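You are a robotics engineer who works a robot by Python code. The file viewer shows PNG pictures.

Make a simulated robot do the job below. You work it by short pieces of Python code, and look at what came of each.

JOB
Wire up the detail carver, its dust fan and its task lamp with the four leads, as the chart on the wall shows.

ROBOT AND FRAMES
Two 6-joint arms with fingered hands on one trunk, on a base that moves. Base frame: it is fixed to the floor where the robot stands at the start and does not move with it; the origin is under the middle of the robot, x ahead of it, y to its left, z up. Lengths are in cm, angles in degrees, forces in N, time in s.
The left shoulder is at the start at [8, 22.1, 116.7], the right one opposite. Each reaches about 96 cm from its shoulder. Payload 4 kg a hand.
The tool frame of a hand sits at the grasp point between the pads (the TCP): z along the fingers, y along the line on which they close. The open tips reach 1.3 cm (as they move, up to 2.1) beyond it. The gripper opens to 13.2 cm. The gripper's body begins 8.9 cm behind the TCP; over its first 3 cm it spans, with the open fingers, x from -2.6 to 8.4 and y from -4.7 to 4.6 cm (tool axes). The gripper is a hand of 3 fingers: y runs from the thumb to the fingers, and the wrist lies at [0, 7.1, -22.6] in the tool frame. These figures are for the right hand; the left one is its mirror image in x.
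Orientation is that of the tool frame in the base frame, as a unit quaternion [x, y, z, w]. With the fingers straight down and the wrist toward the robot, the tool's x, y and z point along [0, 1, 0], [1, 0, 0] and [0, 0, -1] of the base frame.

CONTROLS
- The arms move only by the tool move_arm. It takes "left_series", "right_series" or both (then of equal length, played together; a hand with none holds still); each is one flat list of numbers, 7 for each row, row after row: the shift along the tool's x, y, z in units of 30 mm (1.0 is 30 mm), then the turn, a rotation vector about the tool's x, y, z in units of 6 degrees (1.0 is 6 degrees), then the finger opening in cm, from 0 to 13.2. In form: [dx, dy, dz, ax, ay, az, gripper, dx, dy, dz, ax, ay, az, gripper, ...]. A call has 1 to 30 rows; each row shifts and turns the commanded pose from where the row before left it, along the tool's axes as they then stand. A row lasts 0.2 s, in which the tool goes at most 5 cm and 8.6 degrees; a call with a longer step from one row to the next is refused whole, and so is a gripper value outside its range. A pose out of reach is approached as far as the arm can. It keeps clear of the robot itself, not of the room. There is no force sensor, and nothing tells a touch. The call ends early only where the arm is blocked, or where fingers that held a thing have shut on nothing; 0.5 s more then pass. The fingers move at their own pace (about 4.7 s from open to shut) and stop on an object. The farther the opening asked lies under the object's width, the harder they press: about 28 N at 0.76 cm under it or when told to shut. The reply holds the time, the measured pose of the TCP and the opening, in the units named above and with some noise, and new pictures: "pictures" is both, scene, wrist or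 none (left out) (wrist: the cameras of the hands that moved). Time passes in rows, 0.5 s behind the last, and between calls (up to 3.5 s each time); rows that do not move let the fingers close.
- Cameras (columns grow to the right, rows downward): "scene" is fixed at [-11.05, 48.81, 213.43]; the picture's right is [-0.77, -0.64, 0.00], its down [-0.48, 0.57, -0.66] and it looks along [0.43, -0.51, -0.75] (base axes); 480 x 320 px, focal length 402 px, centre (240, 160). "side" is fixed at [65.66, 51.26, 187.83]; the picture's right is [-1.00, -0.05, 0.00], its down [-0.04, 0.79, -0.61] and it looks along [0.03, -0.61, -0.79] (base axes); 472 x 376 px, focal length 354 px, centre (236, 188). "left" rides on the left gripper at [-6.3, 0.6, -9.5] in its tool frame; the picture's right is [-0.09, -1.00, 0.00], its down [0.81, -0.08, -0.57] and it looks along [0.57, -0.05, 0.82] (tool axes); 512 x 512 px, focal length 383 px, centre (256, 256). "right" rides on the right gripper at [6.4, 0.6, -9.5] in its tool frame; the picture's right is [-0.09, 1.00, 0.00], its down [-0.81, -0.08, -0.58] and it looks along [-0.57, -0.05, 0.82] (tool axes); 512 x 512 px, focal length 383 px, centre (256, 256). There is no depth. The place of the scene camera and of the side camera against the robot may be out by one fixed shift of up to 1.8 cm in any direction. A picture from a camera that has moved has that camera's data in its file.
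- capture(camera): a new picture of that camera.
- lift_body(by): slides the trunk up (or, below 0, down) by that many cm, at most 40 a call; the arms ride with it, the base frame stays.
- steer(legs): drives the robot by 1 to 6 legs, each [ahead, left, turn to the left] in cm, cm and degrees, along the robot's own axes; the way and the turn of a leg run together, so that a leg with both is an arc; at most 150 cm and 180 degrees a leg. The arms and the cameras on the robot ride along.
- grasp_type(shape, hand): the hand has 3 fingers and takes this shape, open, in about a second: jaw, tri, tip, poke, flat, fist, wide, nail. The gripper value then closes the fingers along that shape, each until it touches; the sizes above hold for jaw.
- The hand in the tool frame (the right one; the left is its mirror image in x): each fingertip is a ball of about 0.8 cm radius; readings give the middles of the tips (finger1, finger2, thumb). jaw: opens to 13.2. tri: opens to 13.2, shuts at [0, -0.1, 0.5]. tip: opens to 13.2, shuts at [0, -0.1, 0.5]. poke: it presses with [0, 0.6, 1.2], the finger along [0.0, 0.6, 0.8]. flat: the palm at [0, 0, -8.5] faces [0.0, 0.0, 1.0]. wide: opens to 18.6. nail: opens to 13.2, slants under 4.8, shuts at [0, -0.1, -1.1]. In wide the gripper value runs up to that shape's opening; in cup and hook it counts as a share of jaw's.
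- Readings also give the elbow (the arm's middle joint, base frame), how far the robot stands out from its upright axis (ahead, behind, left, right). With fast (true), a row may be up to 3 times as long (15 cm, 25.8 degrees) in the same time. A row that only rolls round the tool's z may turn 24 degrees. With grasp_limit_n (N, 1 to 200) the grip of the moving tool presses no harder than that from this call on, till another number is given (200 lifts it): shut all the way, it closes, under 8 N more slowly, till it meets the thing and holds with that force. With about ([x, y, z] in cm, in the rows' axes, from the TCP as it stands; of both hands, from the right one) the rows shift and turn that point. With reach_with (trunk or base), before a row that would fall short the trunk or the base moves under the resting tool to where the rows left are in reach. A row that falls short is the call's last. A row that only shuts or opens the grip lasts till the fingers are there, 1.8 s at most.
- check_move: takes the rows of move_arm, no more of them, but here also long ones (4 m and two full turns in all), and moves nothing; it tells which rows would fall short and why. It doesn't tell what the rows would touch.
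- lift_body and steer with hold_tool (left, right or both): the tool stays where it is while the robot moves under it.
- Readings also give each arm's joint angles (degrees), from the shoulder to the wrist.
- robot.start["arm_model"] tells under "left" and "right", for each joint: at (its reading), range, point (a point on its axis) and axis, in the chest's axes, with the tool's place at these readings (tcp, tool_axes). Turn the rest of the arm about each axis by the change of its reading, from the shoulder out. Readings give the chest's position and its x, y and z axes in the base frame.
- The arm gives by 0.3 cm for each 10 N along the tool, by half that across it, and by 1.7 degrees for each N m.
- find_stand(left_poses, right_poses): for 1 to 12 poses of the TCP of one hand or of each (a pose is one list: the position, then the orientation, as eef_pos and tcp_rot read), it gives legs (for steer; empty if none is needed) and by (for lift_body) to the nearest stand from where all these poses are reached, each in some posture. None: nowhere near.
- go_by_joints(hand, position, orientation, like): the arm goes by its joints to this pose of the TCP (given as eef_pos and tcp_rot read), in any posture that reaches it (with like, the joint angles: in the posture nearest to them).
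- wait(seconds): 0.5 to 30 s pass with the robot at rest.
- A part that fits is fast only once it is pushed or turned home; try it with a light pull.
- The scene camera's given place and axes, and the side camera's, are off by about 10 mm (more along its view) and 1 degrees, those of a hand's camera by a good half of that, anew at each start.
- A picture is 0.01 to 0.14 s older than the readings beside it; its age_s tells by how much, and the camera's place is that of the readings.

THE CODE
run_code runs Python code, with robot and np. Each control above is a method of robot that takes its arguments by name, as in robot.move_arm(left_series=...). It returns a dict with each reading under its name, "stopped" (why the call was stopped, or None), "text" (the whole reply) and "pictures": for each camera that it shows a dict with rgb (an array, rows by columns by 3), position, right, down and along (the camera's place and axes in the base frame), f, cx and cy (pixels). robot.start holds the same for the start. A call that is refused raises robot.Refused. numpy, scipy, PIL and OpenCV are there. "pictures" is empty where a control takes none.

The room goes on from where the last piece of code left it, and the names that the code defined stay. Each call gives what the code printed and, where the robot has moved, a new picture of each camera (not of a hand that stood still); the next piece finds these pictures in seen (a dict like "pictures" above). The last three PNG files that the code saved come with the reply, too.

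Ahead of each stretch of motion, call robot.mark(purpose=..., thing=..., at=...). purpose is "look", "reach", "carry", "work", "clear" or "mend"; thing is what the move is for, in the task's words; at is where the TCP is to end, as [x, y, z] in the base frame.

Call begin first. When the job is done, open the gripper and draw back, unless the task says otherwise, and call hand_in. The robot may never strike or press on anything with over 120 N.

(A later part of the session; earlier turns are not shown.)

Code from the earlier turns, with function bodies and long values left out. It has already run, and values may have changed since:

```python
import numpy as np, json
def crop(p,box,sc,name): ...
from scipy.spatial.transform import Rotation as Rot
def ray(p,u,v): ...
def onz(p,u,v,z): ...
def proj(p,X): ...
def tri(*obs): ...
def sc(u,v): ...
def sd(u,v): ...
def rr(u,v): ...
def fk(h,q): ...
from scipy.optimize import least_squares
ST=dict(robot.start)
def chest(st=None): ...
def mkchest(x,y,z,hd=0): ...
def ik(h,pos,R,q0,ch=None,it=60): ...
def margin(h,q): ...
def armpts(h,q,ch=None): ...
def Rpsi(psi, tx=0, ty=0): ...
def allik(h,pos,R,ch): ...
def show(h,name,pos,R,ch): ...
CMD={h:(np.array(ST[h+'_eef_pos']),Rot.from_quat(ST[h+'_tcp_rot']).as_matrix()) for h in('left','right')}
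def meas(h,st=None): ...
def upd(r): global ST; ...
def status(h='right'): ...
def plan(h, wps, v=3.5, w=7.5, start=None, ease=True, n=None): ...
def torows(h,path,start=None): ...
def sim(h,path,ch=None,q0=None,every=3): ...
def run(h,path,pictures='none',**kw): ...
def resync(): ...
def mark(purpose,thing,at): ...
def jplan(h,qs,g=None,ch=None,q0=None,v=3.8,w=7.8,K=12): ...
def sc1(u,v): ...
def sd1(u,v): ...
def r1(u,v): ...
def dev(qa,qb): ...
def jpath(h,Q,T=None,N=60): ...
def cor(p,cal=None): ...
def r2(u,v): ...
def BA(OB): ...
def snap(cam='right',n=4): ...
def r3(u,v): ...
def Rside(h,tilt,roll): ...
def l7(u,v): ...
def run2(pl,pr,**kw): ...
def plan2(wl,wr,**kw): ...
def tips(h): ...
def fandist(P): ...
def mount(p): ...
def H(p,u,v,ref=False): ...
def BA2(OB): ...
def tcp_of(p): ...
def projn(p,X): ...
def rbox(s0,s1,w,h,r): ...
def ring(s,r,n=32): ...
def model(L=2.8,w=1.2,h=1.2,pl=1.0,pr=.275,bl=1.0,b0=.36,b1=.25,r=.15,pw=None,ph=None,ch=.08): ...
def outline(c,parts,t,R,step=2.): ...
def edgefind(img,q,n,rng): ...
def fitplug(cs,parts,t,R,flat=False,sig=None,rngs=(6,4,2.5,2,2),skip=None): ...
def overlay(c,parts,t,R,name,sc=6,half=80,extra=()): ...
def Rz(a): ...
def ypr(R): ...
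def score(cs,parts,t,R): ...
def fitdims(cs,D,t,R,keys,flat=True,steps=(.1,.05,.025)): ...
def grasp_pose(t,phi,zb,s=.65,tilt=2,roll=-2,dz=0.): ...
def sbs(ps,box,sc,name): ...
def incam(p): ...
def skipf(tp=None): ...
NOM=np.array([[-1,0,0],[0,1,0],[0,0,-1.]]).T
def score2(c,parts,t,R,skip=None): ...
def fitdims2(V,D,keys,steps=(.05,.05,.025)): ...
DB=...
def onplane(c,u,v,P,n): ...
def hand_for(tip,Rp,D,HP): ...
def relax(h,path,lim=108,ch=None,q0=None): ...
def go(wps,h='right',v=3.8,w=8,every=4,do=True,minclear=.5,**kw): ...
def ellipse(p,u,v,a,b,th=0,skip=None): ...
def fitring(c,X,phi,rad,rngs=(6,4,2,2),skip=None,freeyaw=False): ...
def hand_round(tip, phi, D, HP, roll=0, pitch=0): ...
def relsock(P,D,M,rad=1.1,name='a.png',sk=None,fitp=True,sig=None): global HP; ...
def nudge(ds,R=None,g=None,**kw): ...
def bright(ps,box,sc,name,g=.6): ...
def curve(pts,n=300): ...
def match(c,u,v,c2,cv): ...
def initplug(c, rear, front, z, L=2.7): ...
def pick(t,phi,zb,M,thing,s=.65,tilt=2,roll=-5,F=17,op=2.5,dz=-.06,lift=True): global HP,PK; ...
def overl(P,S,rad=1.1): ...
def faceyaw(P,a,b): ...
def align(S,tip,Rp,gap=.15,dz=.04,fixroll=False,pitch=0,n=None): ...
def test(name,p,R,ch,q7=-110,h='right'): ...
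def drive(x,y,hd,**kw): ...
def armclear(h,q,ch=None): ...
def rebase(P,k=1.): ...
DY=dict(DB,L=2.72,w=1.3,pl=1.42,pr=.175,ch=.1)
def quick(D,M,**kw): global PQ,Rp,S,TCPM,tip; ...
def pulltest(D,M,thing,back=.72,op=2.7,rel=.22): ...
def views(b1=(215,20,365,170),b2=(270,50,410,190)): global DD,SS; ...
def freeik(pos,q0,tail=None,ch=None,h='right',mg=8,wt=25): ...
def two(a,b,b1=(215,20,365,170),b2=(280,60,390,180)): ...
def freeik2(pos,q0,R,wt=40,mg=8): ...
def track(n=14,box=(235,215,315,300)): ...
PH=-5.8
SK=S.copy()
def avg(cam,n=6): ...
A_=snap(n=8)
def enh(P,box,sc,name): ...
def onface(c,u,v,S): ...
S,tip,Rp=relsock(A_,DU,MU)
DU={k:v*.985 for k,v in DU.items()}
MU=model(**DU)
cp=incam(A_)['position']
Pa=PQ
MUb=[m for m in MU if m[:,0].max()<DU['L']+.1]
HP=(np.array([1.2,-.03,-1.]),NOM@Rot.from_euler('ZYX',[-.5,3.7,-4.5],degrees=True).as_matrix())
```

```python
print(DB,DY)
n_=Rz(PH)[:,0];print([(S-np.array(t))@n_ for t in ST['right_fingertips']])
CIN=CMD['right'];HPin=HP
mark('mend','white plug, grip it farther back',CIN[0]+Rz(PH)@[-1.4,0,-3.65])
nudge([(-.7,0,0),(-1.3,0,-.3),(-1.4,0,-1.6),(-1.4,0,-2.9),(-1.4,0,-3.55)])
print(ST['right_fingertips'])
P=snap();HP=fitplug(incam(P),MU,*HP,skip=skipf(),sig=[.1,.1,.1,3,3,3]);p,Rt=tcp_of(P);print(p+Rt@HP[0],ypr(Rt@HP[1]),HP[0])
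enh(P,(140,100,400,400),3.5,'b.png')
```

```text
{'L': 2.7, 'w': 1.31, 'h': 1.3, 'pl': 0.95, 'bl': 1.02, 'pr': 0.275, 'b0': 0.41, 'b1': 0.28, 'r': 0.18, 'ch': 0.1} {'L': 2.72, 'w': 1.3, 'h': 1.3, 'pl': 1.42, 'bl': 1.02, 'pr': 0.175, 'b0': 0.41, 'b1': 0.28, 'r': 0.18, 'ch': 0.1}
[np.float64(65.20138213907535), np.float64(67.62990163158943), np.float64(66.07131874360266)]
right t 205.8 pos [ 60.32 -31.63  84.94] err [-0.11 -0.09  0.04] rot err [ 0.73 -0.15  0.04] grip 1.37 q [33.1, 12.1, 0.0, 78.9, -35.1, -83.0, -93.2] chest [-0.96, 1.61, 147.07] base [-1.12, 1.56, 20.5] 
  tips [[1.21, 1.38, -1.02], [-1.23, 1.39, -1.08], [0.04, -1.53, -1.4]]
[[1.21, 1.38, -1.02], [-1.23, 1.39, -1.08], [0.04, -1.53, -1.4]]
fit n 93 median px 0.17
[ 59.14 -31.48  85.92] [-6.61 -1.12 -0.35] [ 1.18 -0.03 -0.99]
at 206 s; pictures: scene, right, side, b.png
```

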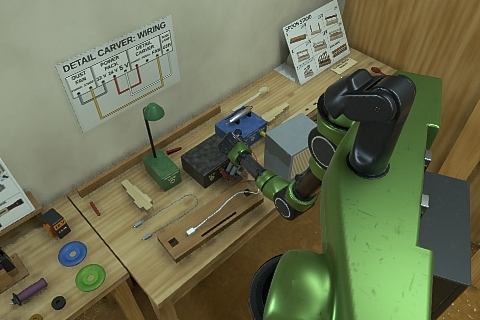

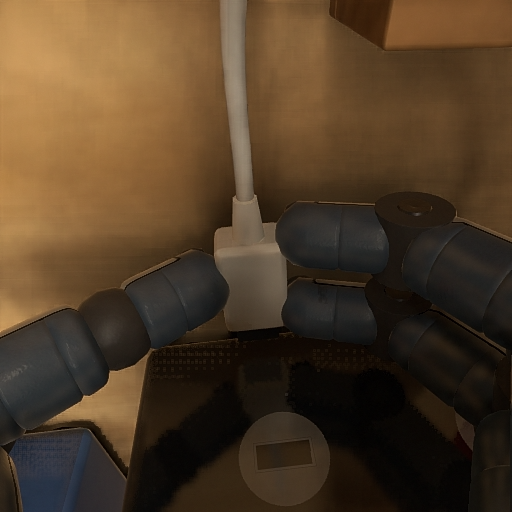

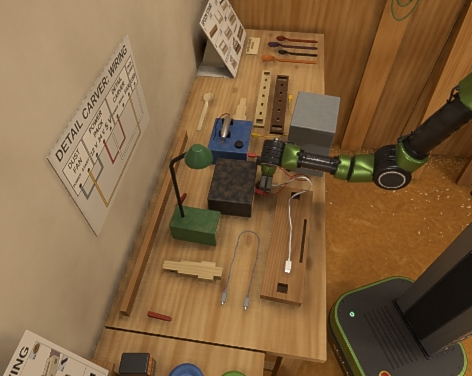

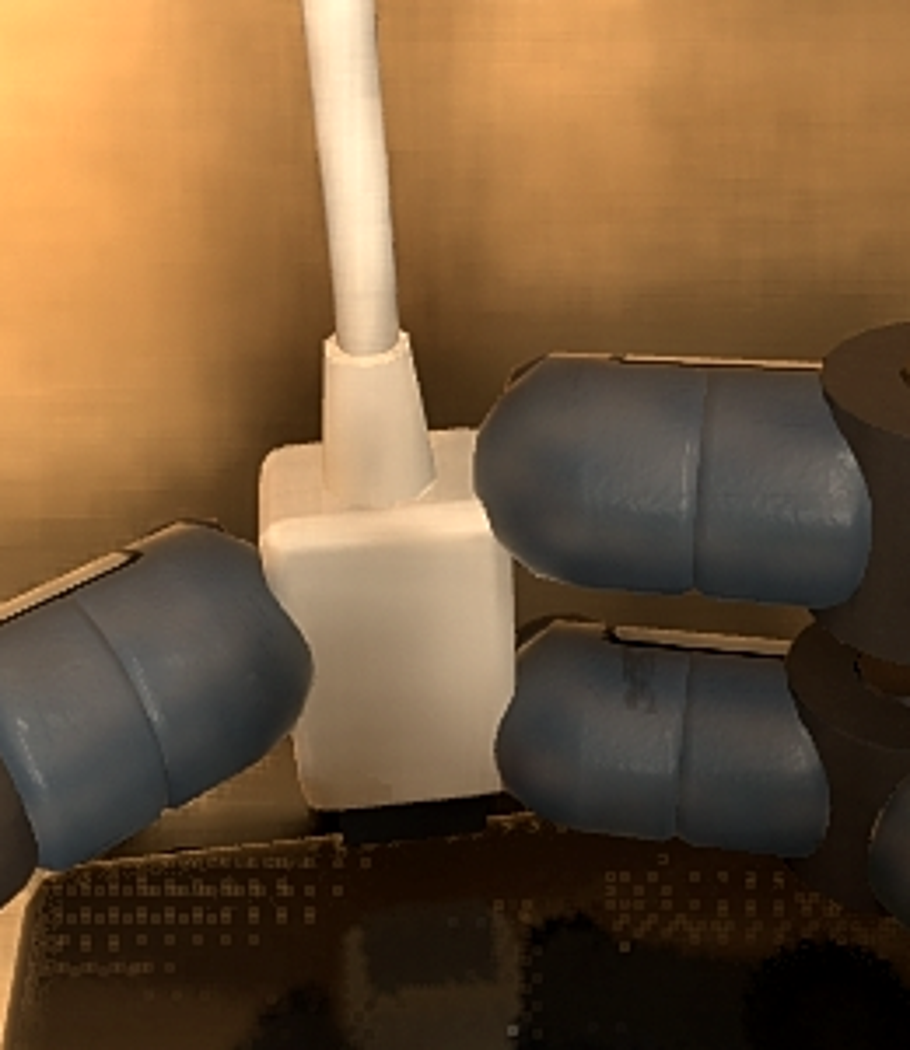

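```python
nudge([(0,0,.05),(0,0,.1),(-.48,0,.1)],g=2.6)
P=snap();c=cor(P);t,R=fitplug(c,MU,[59.2,-31.48,85.53],Rz(-6.5),flat=True,rngs=(9,6,4,2,2),skip=skipf());p,Rt=tcp_of(P)
print(t,ypr(R),(t-p)@Rt);overlay(c,MU,t,R,'a.png',sc=4,half=120)
```

```text
right t 207.6 pos [ 60.   -31.5   85.01] err [ 0.05 -0.01  0.01] rot err [ 0.62 -0.37 -0.2 ] grip 2.61 q [33.1, 11.3, 0.0, 79.9, -35.3, -83.2, -93.1] chest [-1.0, 1.64, 147.06] base [-1.11, 1.57, 20.5] 
  tips [[1.19, 2.0, -1.12], [-1.23, 2.22, -1.14], [0.0, -2.24, -1.24]]
fit n 78 median px 0.34
[ 58.04 -31.29  86.42] [-9.93 -0.   -0.  ] [ 2.01  0.14 -1.58]
at 208 s; pictures: scene, right, side, a.png
```

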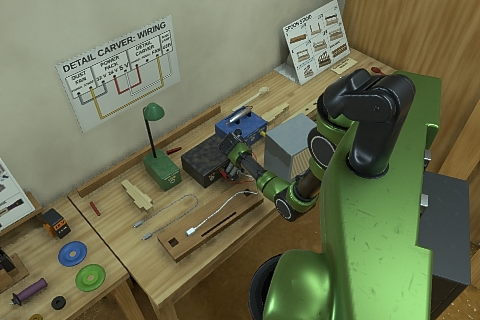

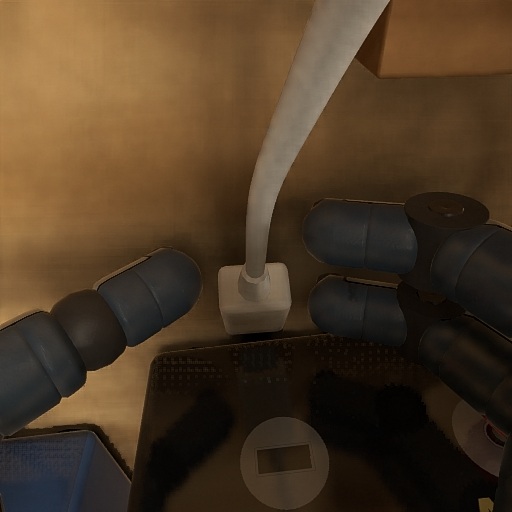

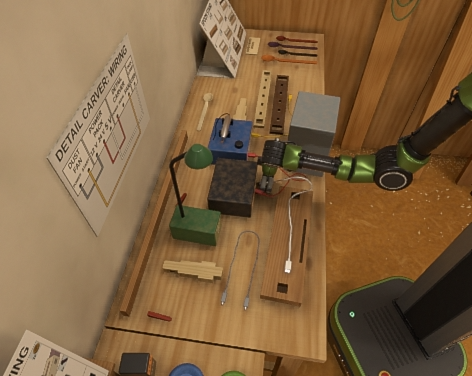

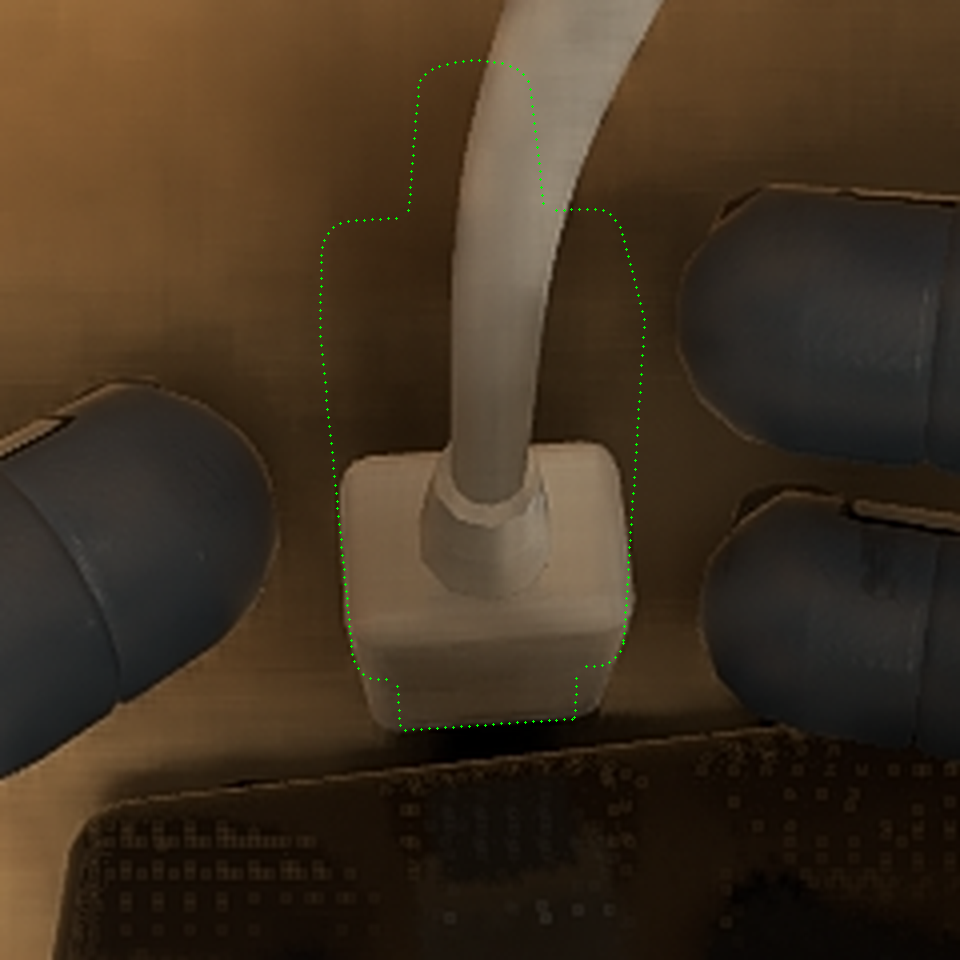

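```python
P=snap(n=6);c=cor(P)
x0,y0=overlay(c,MU,t,R,'a.png',sc=4,half=120)
w,h_,L=DU['w']/2-.05,DU['h']/2-.05,DU['L']
cor2=[((0.05,-w,-h_),(347,460)),((0.05,w,-h_),(610,447)),((0.05,w,h_),(630,615)),((0.05,-w,h_),(350,635)),((L-.05,-w,h_),(378,725)),((L-.05,w,h_),(597,708)),((-DU['bl'],0,0),(488,490))]
X=np.array([a for a,b in cor2]);U=np.array([b for a,b in cor2])/4+[x0,y0]
f=lambda x:(projn(c,x[:3]+X@Rot.from_euler('ZYX',x[3:],degrees=True).as_matrix().T)-U).ravel()
s=least_squares(f,[60,-31.5,87,-6,28,0]);print(s.x,s.fun)
t,R=fitplug(c,MUb,s.x[:3],Rot.from_euler('ZYX',s.x[3:],degrees=True).as_matrix(),sig=[.3,.3,.3,4,4,4],rngs=(3,2,2));p,Rt=tcp_of(P)
print(t,ypr(R),(t-p)@Rt,'tip',t+R@[L+DU['pl'],0,0]);overlay(c,MU,t,R,'a.png',sc=6,half=80)
views((240,130,340,230),(215,130,295,220))
```

```text
[ 59.69 -31.59  86.85  -8.81  29.22   0.68] [-0.39  1.26  0.53  0.4  -0.01  1.05  0.45  0.62  0.18 -0.87 -0.42 -0.29
 -0.34 -2.14]
fit n 120 median px 0.13
[ 59.68 -31.58  86.8 ] [-8.92 27.22  0.19] [ 0.32  0.04 -1.83] tip [ 62.88 -32.09  85.14]
at 208 s; pictures: a.png, b.png, c.png
```

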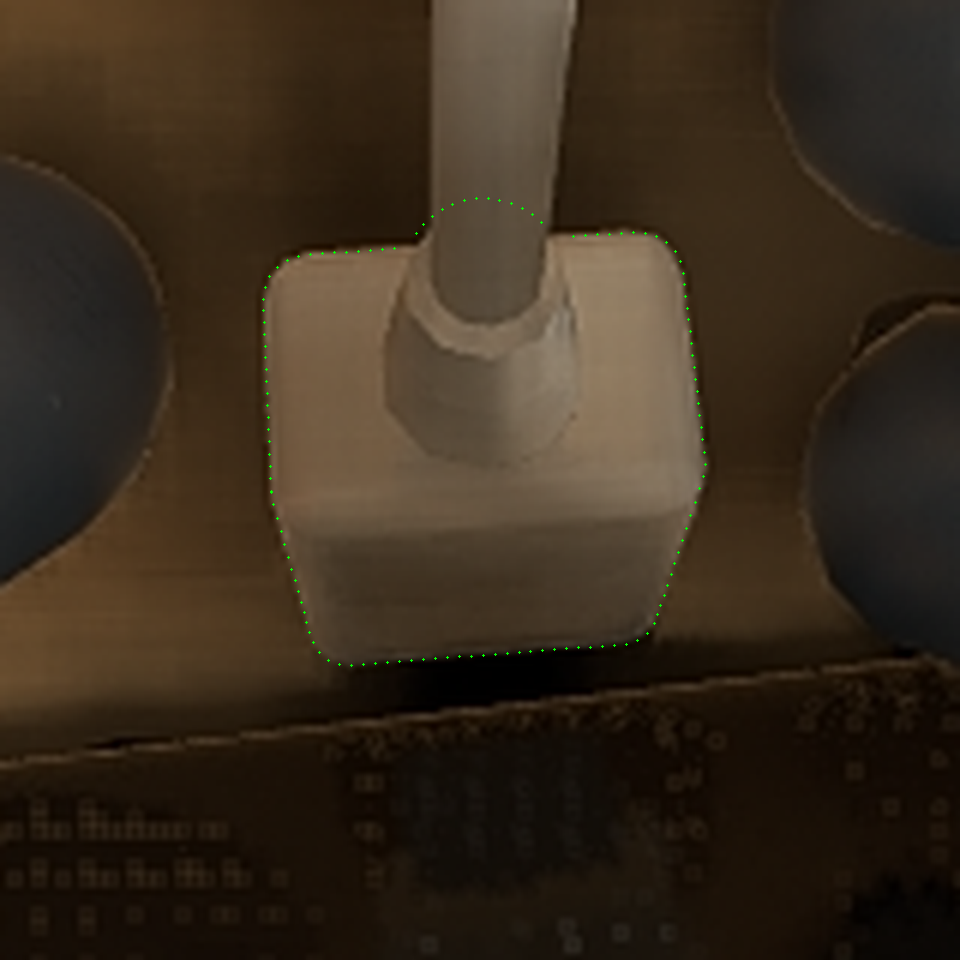

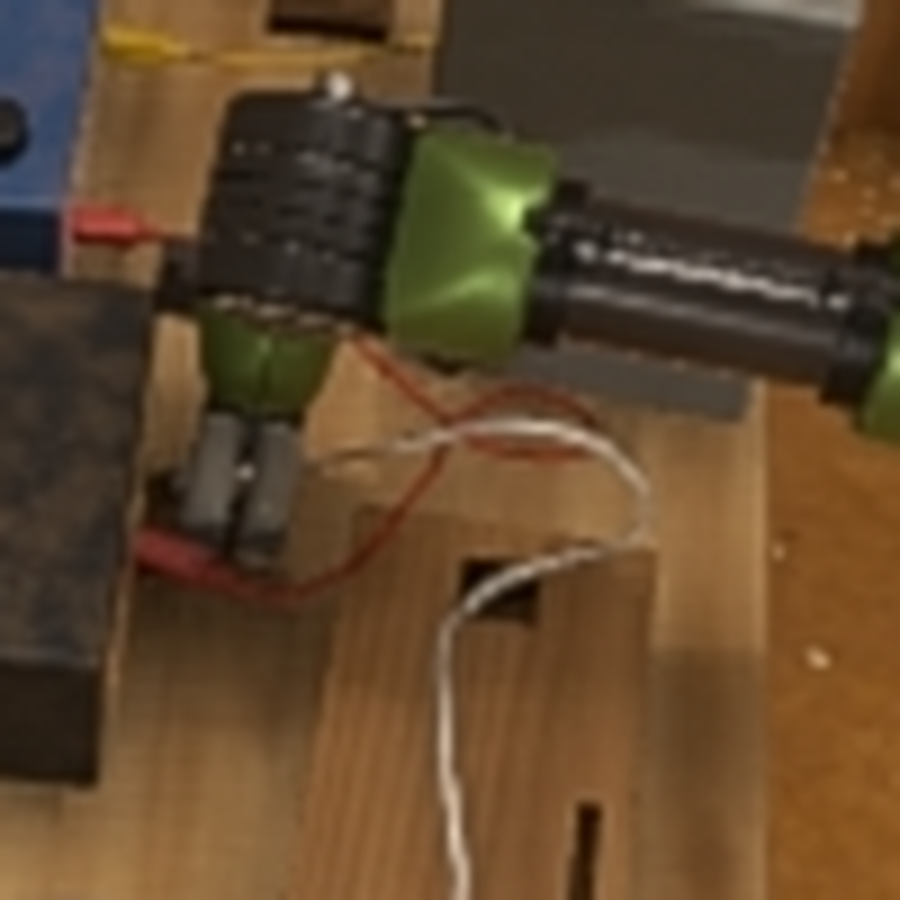

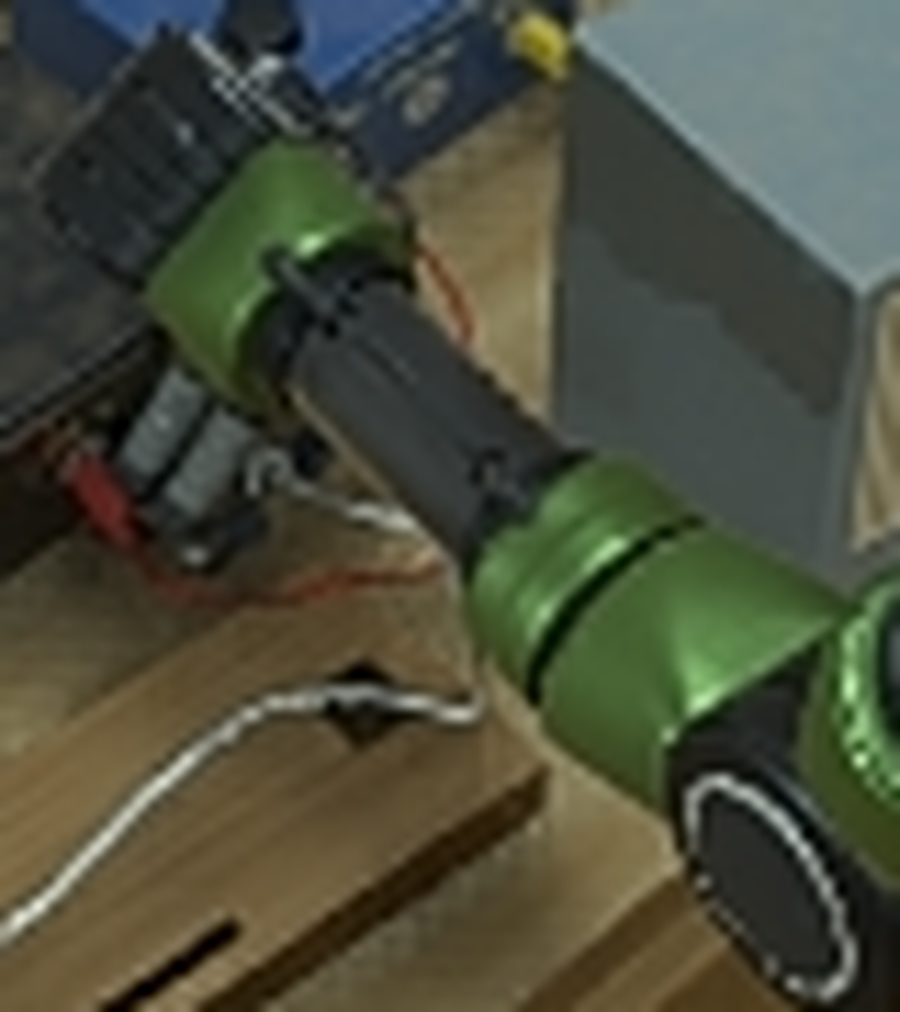

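```python
mark('mend','white plug, grip it farther back',CMD['right'][0]+Rz(PH)@[.5,-1.5,0])
p0,R0_=CMD['right'];B=Rz(PH)
run('right',[(p0+B@[.52,-.05,.5],R0_,2.6),(p0+B@[.52,-.05,.5],R0_,0),(p0+B@[.52,-.05,.5],R0_,0)],grasp_limit_n=5)
P=snap();c=cor(P);t,R=fitplug(c,MUb,t,R,sig=[.3,.3,.3,6,6,6],rngs=(8,5,3,2,2),skip=skipf());p,Rt=tcp_of(P)
print(t,ypr(R),(t-p)@Rt,'tip',t+R@[L+DU['pl'],0,0]);overlay(c,MU,t,R,'a.png',sc=6,half=80)
```

```text
right t 209.0 pos [ 60.48 -31.51  85.58] err [0.02 0.08 0.08] rot err [ 0.27 -0.13  0.14] grip 1.29 q [32.7, 11.9, 0.0, 79.9, -35.6, -83.8, -93.3] chest [-0.98, 1.69, 147.06] base [-1.12, 1.57, 20.5] 
  tips [[1.16, 1.47, -1.14], [-1.23, 1.42, -1.06], [-0.01, -1.45, -1.22]]
fit n 48 median px 0.17
[ 59.78 -31.64  86.83] [-4.17 25.33  0.31] [ 0.58 -0.26 -1.33] tip [ 63.07 -31.88  85.27]
at 209 s; pictures: scene, right, side, a.png
```

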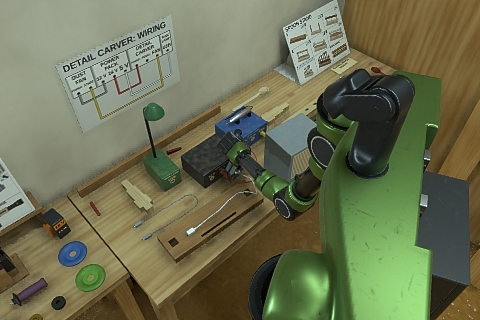

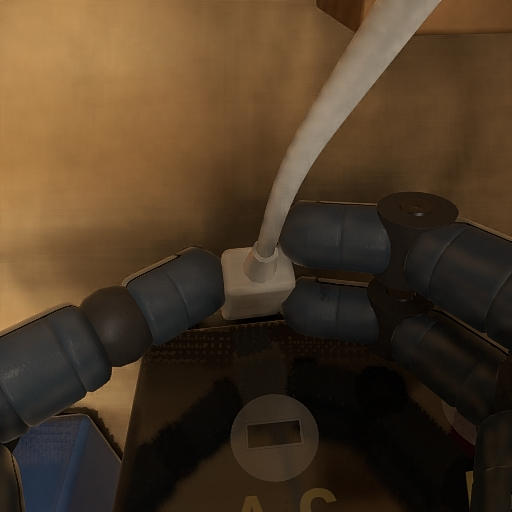

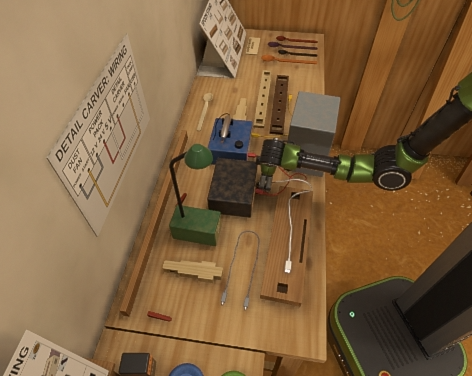

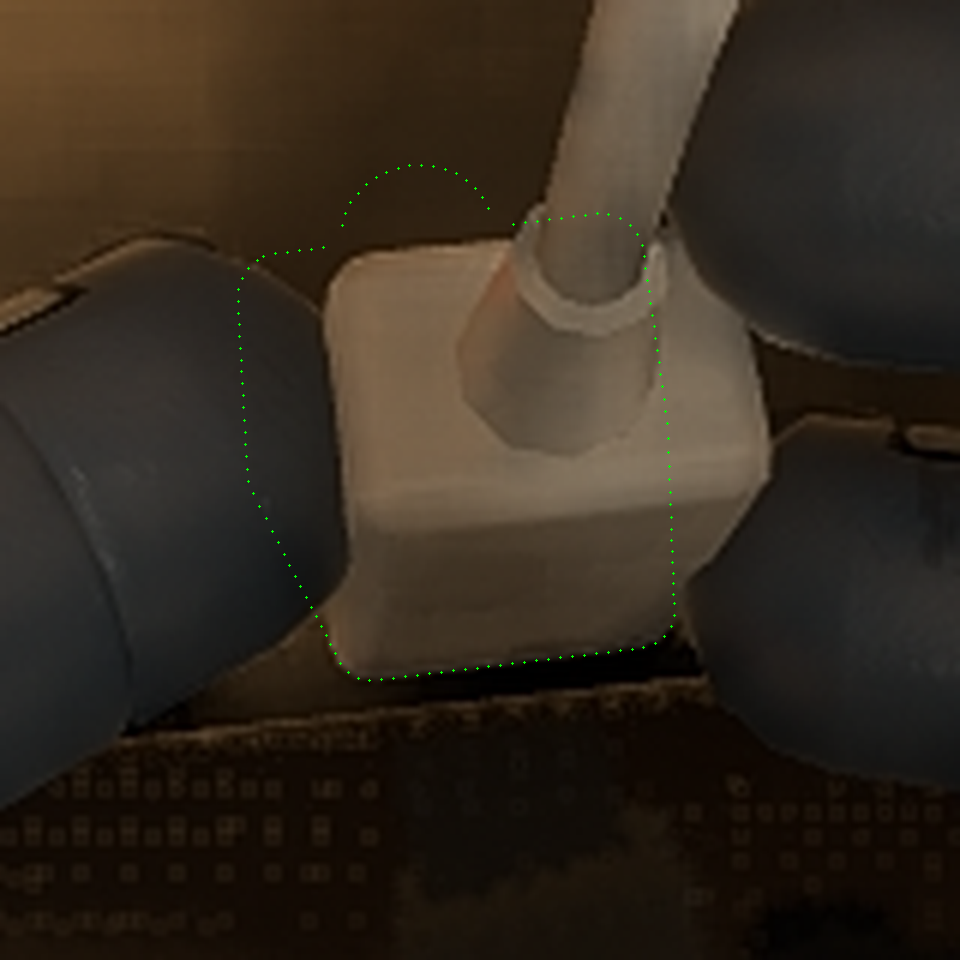

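```python
x0,y0=overlay(c,MU,t,R,'a.png',sc=6,half=80)
def pnp(c,cor2,sc,o,x):
    X=np.array([a for a,b in cor2]);U=np.array([b for a,b in cor2])/sc+o
    f=lambda x:(projn(c,x[:3]+X@Rot.from_euler('ZYX',x[3:],degrees=True).as_matrix().T)-U).ravel()
    s=least_squares(f,x);print(s.x,np.abs(s.fun).max());return s.x[:3],Rot.from_euler('ZYX',s.x[3:],degrees=True).as_matrix()
t,R=pnp(c,[((0.05,-w,-h_),(335,270)),((0.05,w,h_),(765,465)),((0.05,-w,h_),(360,515)),((L-.05,-w,h_),(348,672)),((L-.05,w,h_),(668,640)),((-DU['bl'],0,0),(588,262)),((0,0,0),(562,352))],6,[x0,y0],[60,-31.5,87,-16,28,0])
t,R=fitplug(c,MUb,t,R,sig=[.2,.2,.2,3,3,3],rngs=(3,2,2),skip=skipf())
print(t,ypr(R),(t-p)@Rt,'tip',t+R@[L+DU['pl'],0,0]);overlay(c,MU,t,R,'a.png',sc=6,half=80)
print([(p+Rt@np.array(x)-t)@R for x in ST['right_fingertips']], ST['right_fingertips'])
views((240,150,300,210),(215,145,275,205))
```

```text
[ 59.82 -31.22  87.01 -14.65  28.35  -6.79] 1.5059763773484747
fit n 59 median px 0.16
[ 59.83 -31.2   86.96] [-15.76  27.15  -7.32] [ 0.56  0.19 -1.43] tip [ 62.95 -32.08  85.29]
[array([-0.59,  1.24, -0.43]), array([1.46, 1.46, 0.79]), array([ 0.9 , -1.5 , -0.03])] [[1.16, 1.47, -1.14], [-1.23, 1.42, -1.06], [-0.01, -1.45, -1.22]]
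at 209 s; pictures: a.png, b.png, c.png
```

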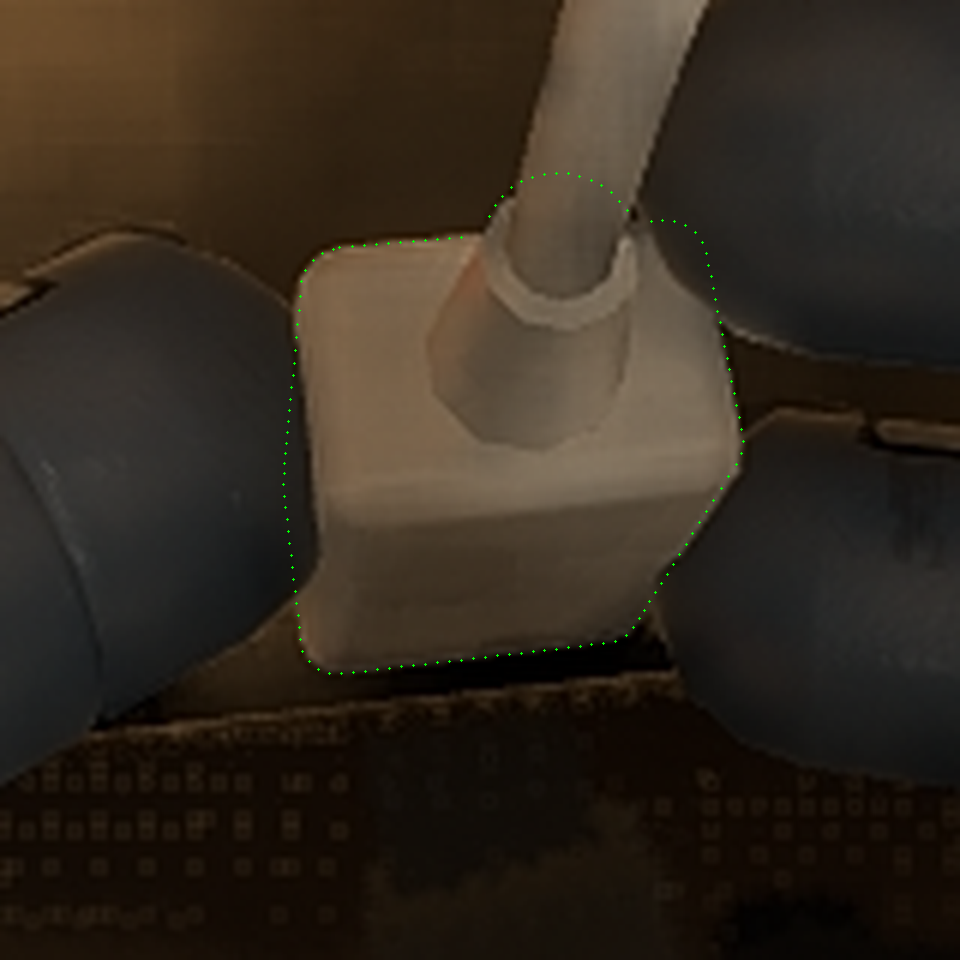

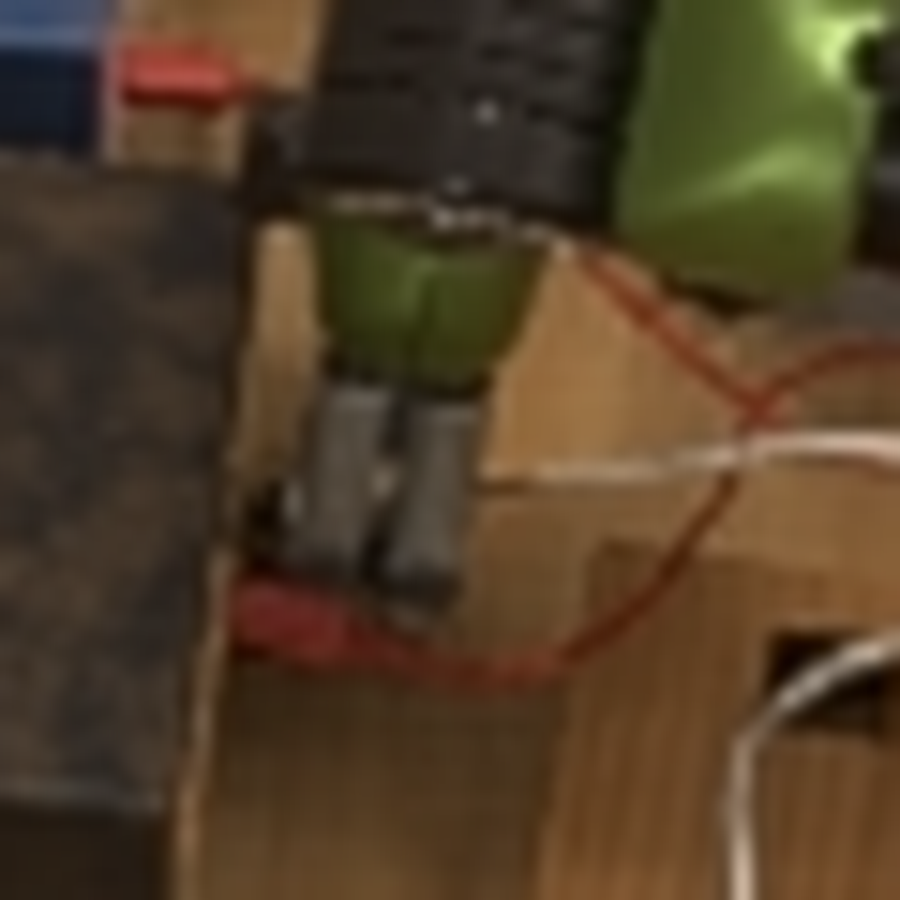

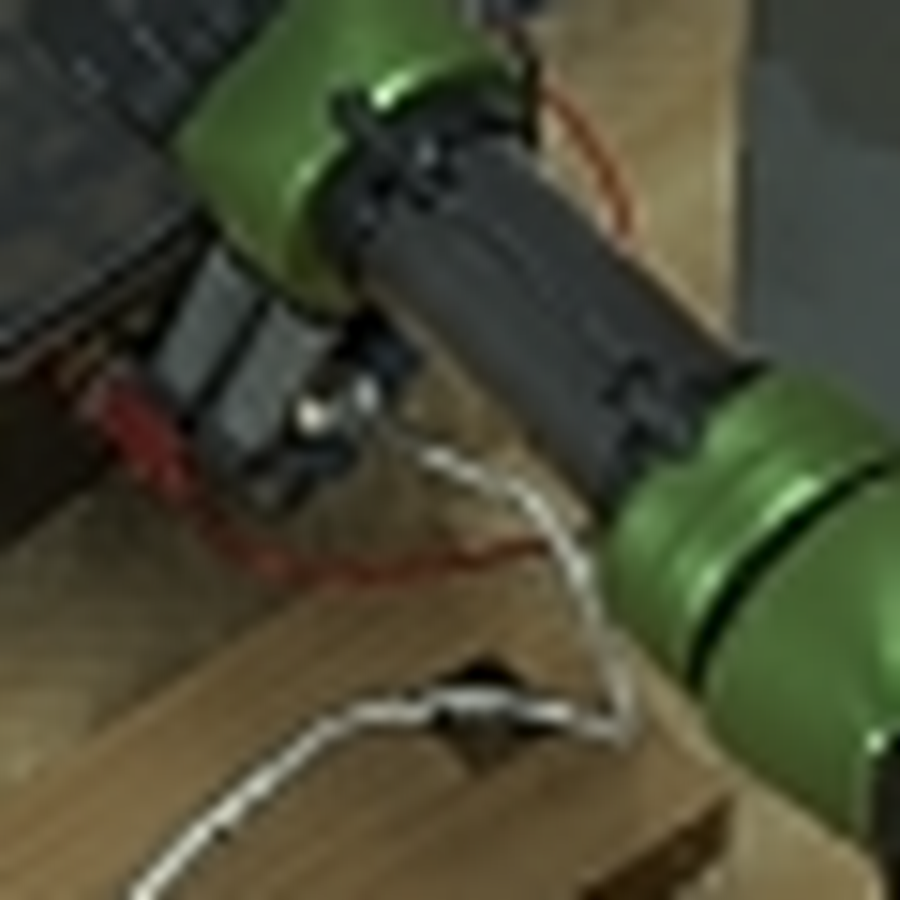

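```python
nudge([(-.1,-.7,-.05),(-.25,-1.4,-.25),(-.4,-1.5,-.5),(-.5,-1.5,-.72)])
P=snap();c=cor(P);p,Rt=tcp_of(P);crop(P,(175,190,335,350),6,'a.png')
views((240,150,300,210),(215,145,275,205))
```

```text
right t 210.2 pos [ 59.8  -32.75  84.93] err [-0.01  0.28  0.15] rot err [-0.07 -0.12  0.12] grip 1.26 q [34.6, 11.5, 0.0, 79.4, -35.6, -81.8, -94.3] chest [-0.92, 1.67, 147.09] base [-1.12, 1.57, 20.5] 
  tips [[1.18, 1.39, -1.03], [-1.25, 1.52, -1.15], [0.01, -1.3, -1.25]]
at 210 s; pictures: scene, right, side, a.png, b.png, c.png
```

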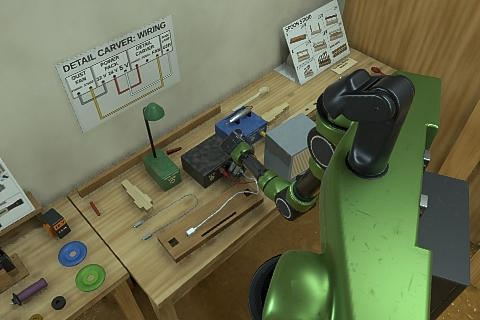

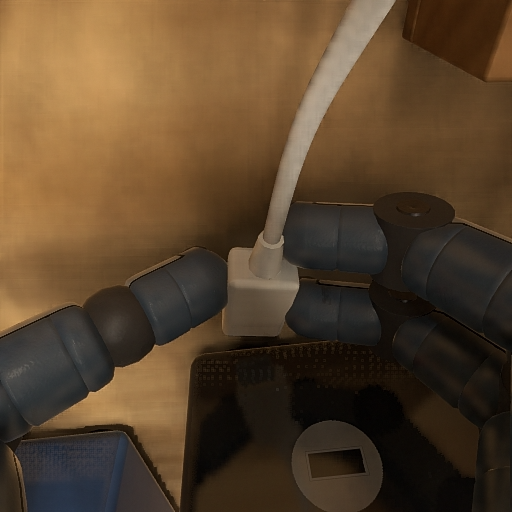

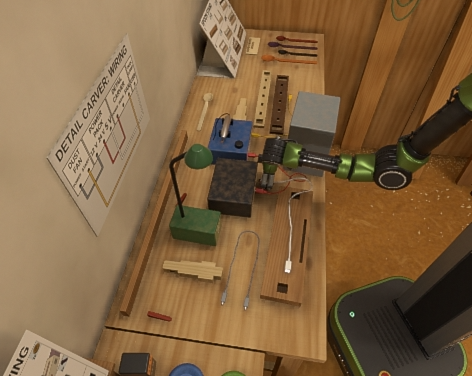

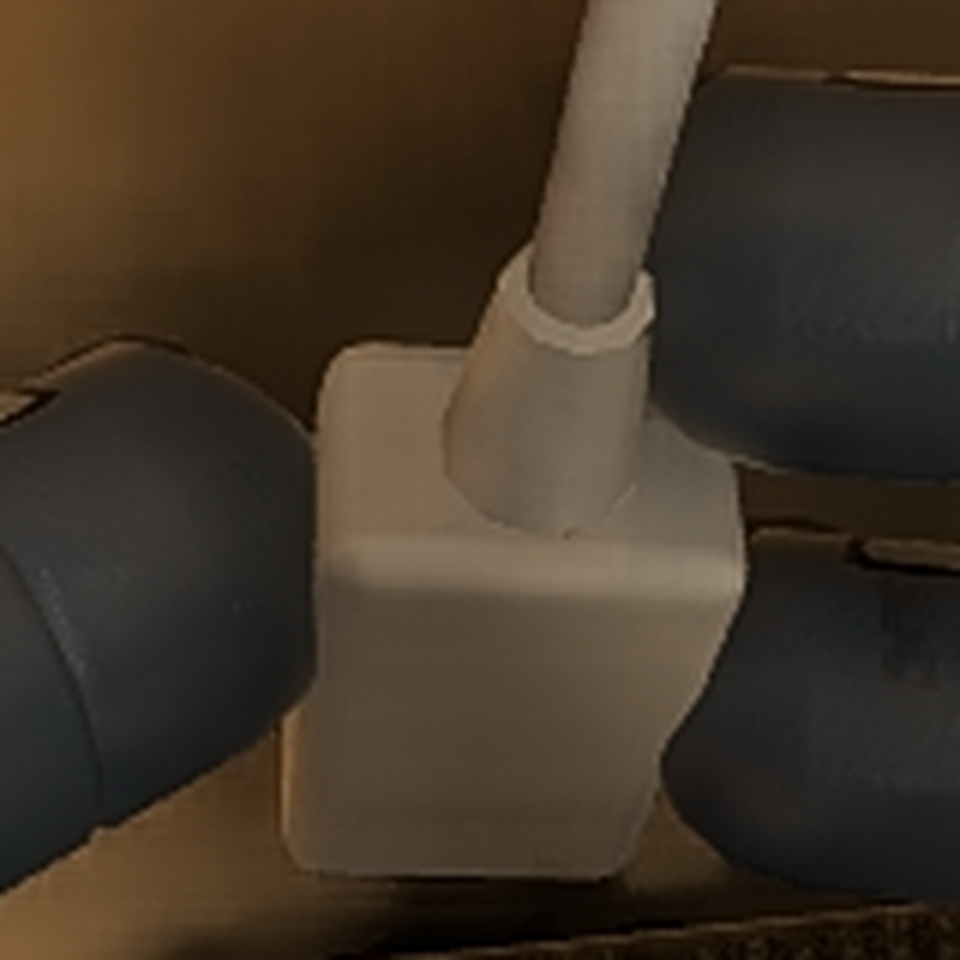

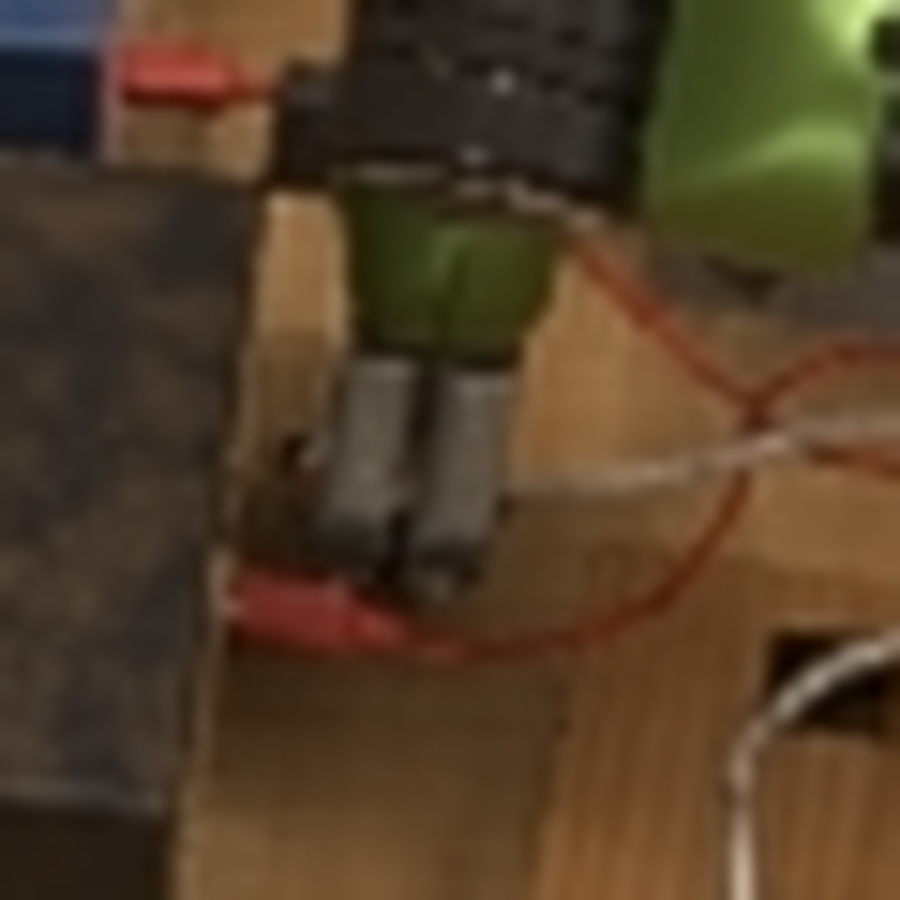

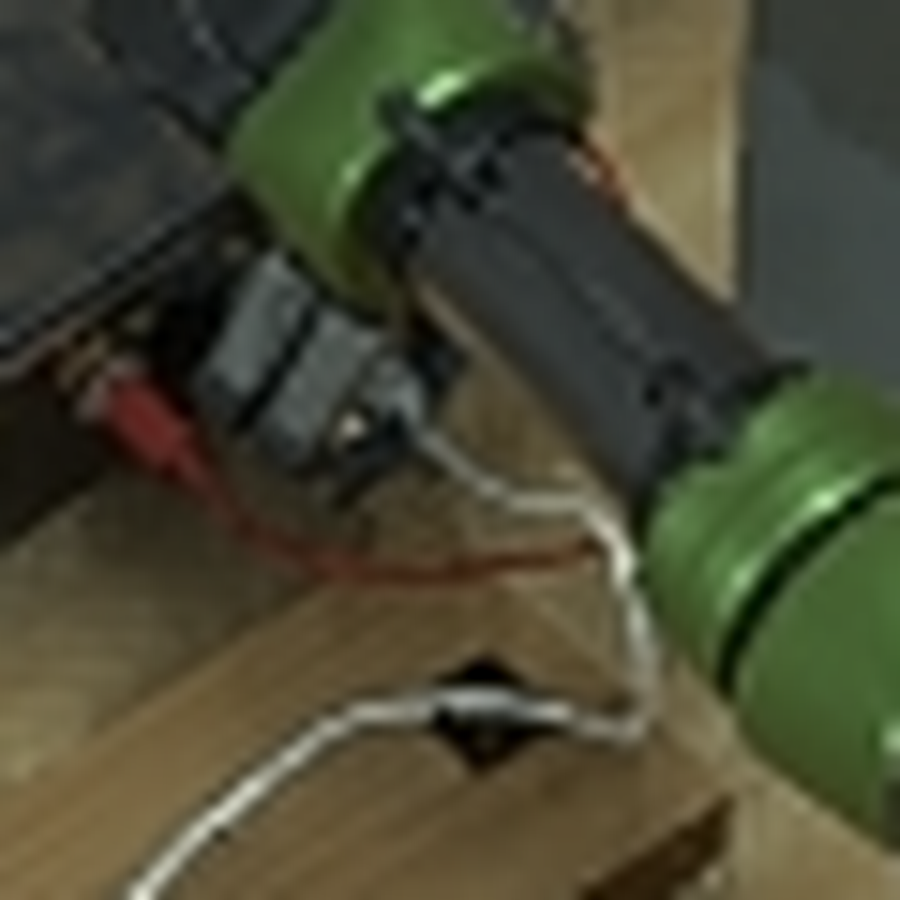

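```python
t,R=pnp(c,[((0.05,-w,-h_),(335,358)),((0.05,w,h_),(738,570)),((0.05,-w,h_),(330,555)),((L-.05,-w,h_),(295,860)),((L-.05,w,h_),(620,868)),((-DU['bl'],0,0),(582,290))],6,[175,190],[59,-32.5,86.5,-16,15,0])
t,R=fitplug(c,MUb,t,R,sig=[.2,.2,.2,3,3,3],rngs=(3,2,2),skip=skipf())
print(t,ypr(R),(t-p)@Rt,'tip',t+R@[L+DU['pl'],0,0]);overlay(c,MU,t,R,'a.png',sc=6,half=80)
print([(p+Rt@np.array(x)-t)@R for x in ST['right_fingertips']], ST['right_fingertips'])
HP=((t-p)@Rt,Rt.T@R);print(ypr(NOM.T@HP[1]))
pp,Rr=hand_for(SK+Rz(PH)[:,0]*.85,Rz(PH),DU,HP);print(pp,ypr(Rpsi(PH+90).T@Rr));test('in',pp,Rr,None);test('pre',pp-[2.3,0,0],Rr,None)
```

```text
[ 59.29 -32.68  86.19 -16.97  13.61  -0.4 ] 1.560038470386786
fit n 75 median px 0.11
[ 59.17 -32.65  86.3 ] [-17.3   12.6   -0.13] [ 0.55  0.31 -1.34] tip [ 62.57 -33.71  85.5 ]
[array([-0.73,  0.95, -0.46]), array([1.47, 1.56, 0.37]), array([ 0.88, -1.46,  0.04])] [[1.18, 1.39, -1.03], [-1.25, 1.52, -1.15], [0.01, -1.3, -1.25]]
[-12.99  16.5   -4.87]
[ 61.51 -31.54  88.2 ] [-12.11 -17.15  -1.15]
   in [ 34.   4.   0.  92. -33. -70. -99.] e 0.0 m 45 fan 4.1
   pre [  35.    1.    0.   96.  -33.  -70. -100.] e 0.0 m 45 fan 2.5
at 210 s; pictures: a.png
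```

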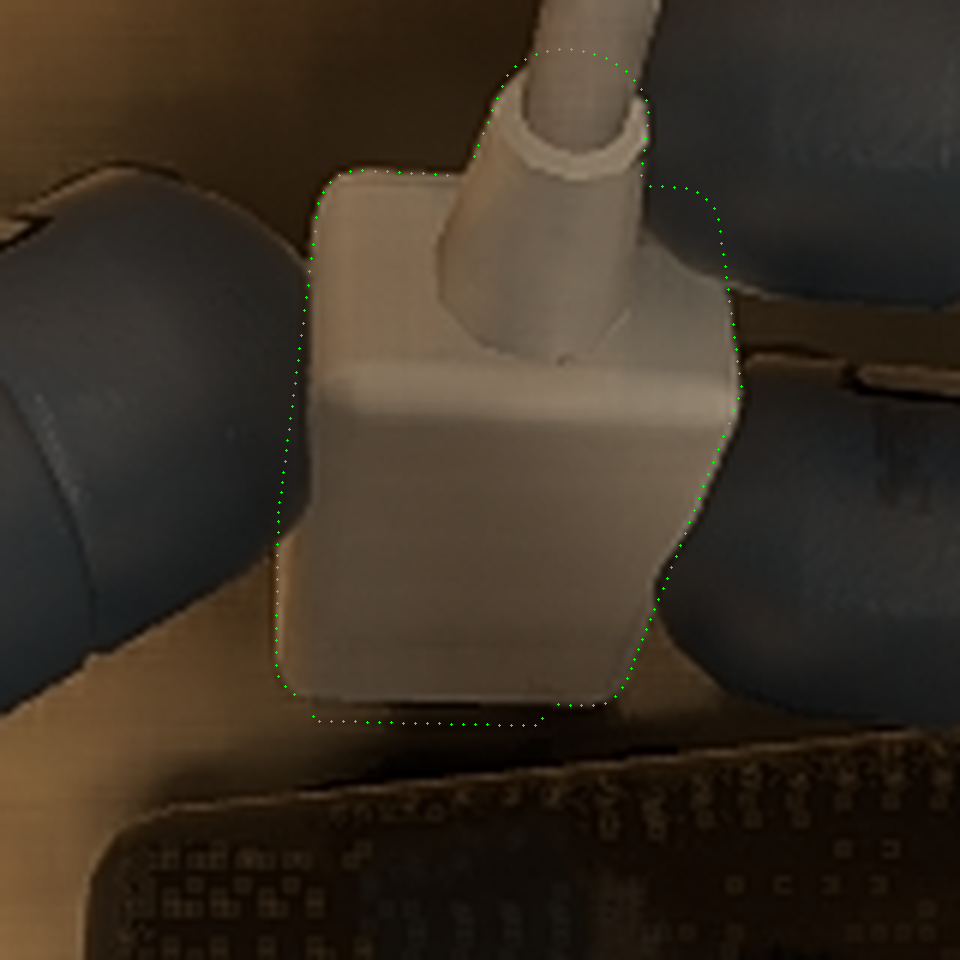

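```python
pp,Rr=hand_for(SK-Rz(PH)[:,0]*1.5,Rz(PH),DU,HP);mark('carry','white lead to PACK 5 V',pp)
p0,R0_=CMD['right']
run('right',[(p0,R0_,0)]*2+plan('right',[(p0+[-.2,.1,1.8],R0_),(pp+[0,-.15,.15],Rr)],v=1.2,w=6),grasp_limit_n=16)
P=snap();HP=fitplug(incam(P),MU,*HP,rngs=(9,6,4,2,2),skip=skipf(),sig=[.2,.2,.2,5,5,5]);S,tip,Rp=relsock(P,DU,MU,sig=[.2,.2,.2,3,3,3])
views((240,150,300,210),(215,145,275,205))
```

```text
right t 212.3 pos [ 59.07 -31.25  88.36] err [-0.1   0.2   0.01] rot err [ 0.15 -0.18 -0.2 ] grip 1.16 q [34.7, 0.4, 0.0, 96.8, -32.6, -70.3, -100.3] chest [-0.93, 1.65, 147.08] base [-1.12, 1.57, 20.5] 
  tips [[1.14, 1.23, -1.11], [-1.27, 1.4, -1.11], [0.07, -1.27, -1.26]]
fit n 61 median px 0.2
fit n 42 median px 0.18
ring [ 63.35 -31.68  89.19  -5.8 ] n 62 med 0.04
in hand [ 0.53  0.33 -1.49] [-13.34  20.47  -5.22] tip [-2.79 -0.46 -0.22]
tip rel socket [-1.61  0.12  0.09] ypr [-0.13  4.05 -0.19] tcp-cmd [-0.07  0.24 -0.09]
at 212 s; pictures: scene, right, side, a.png, b.png, c.png
```

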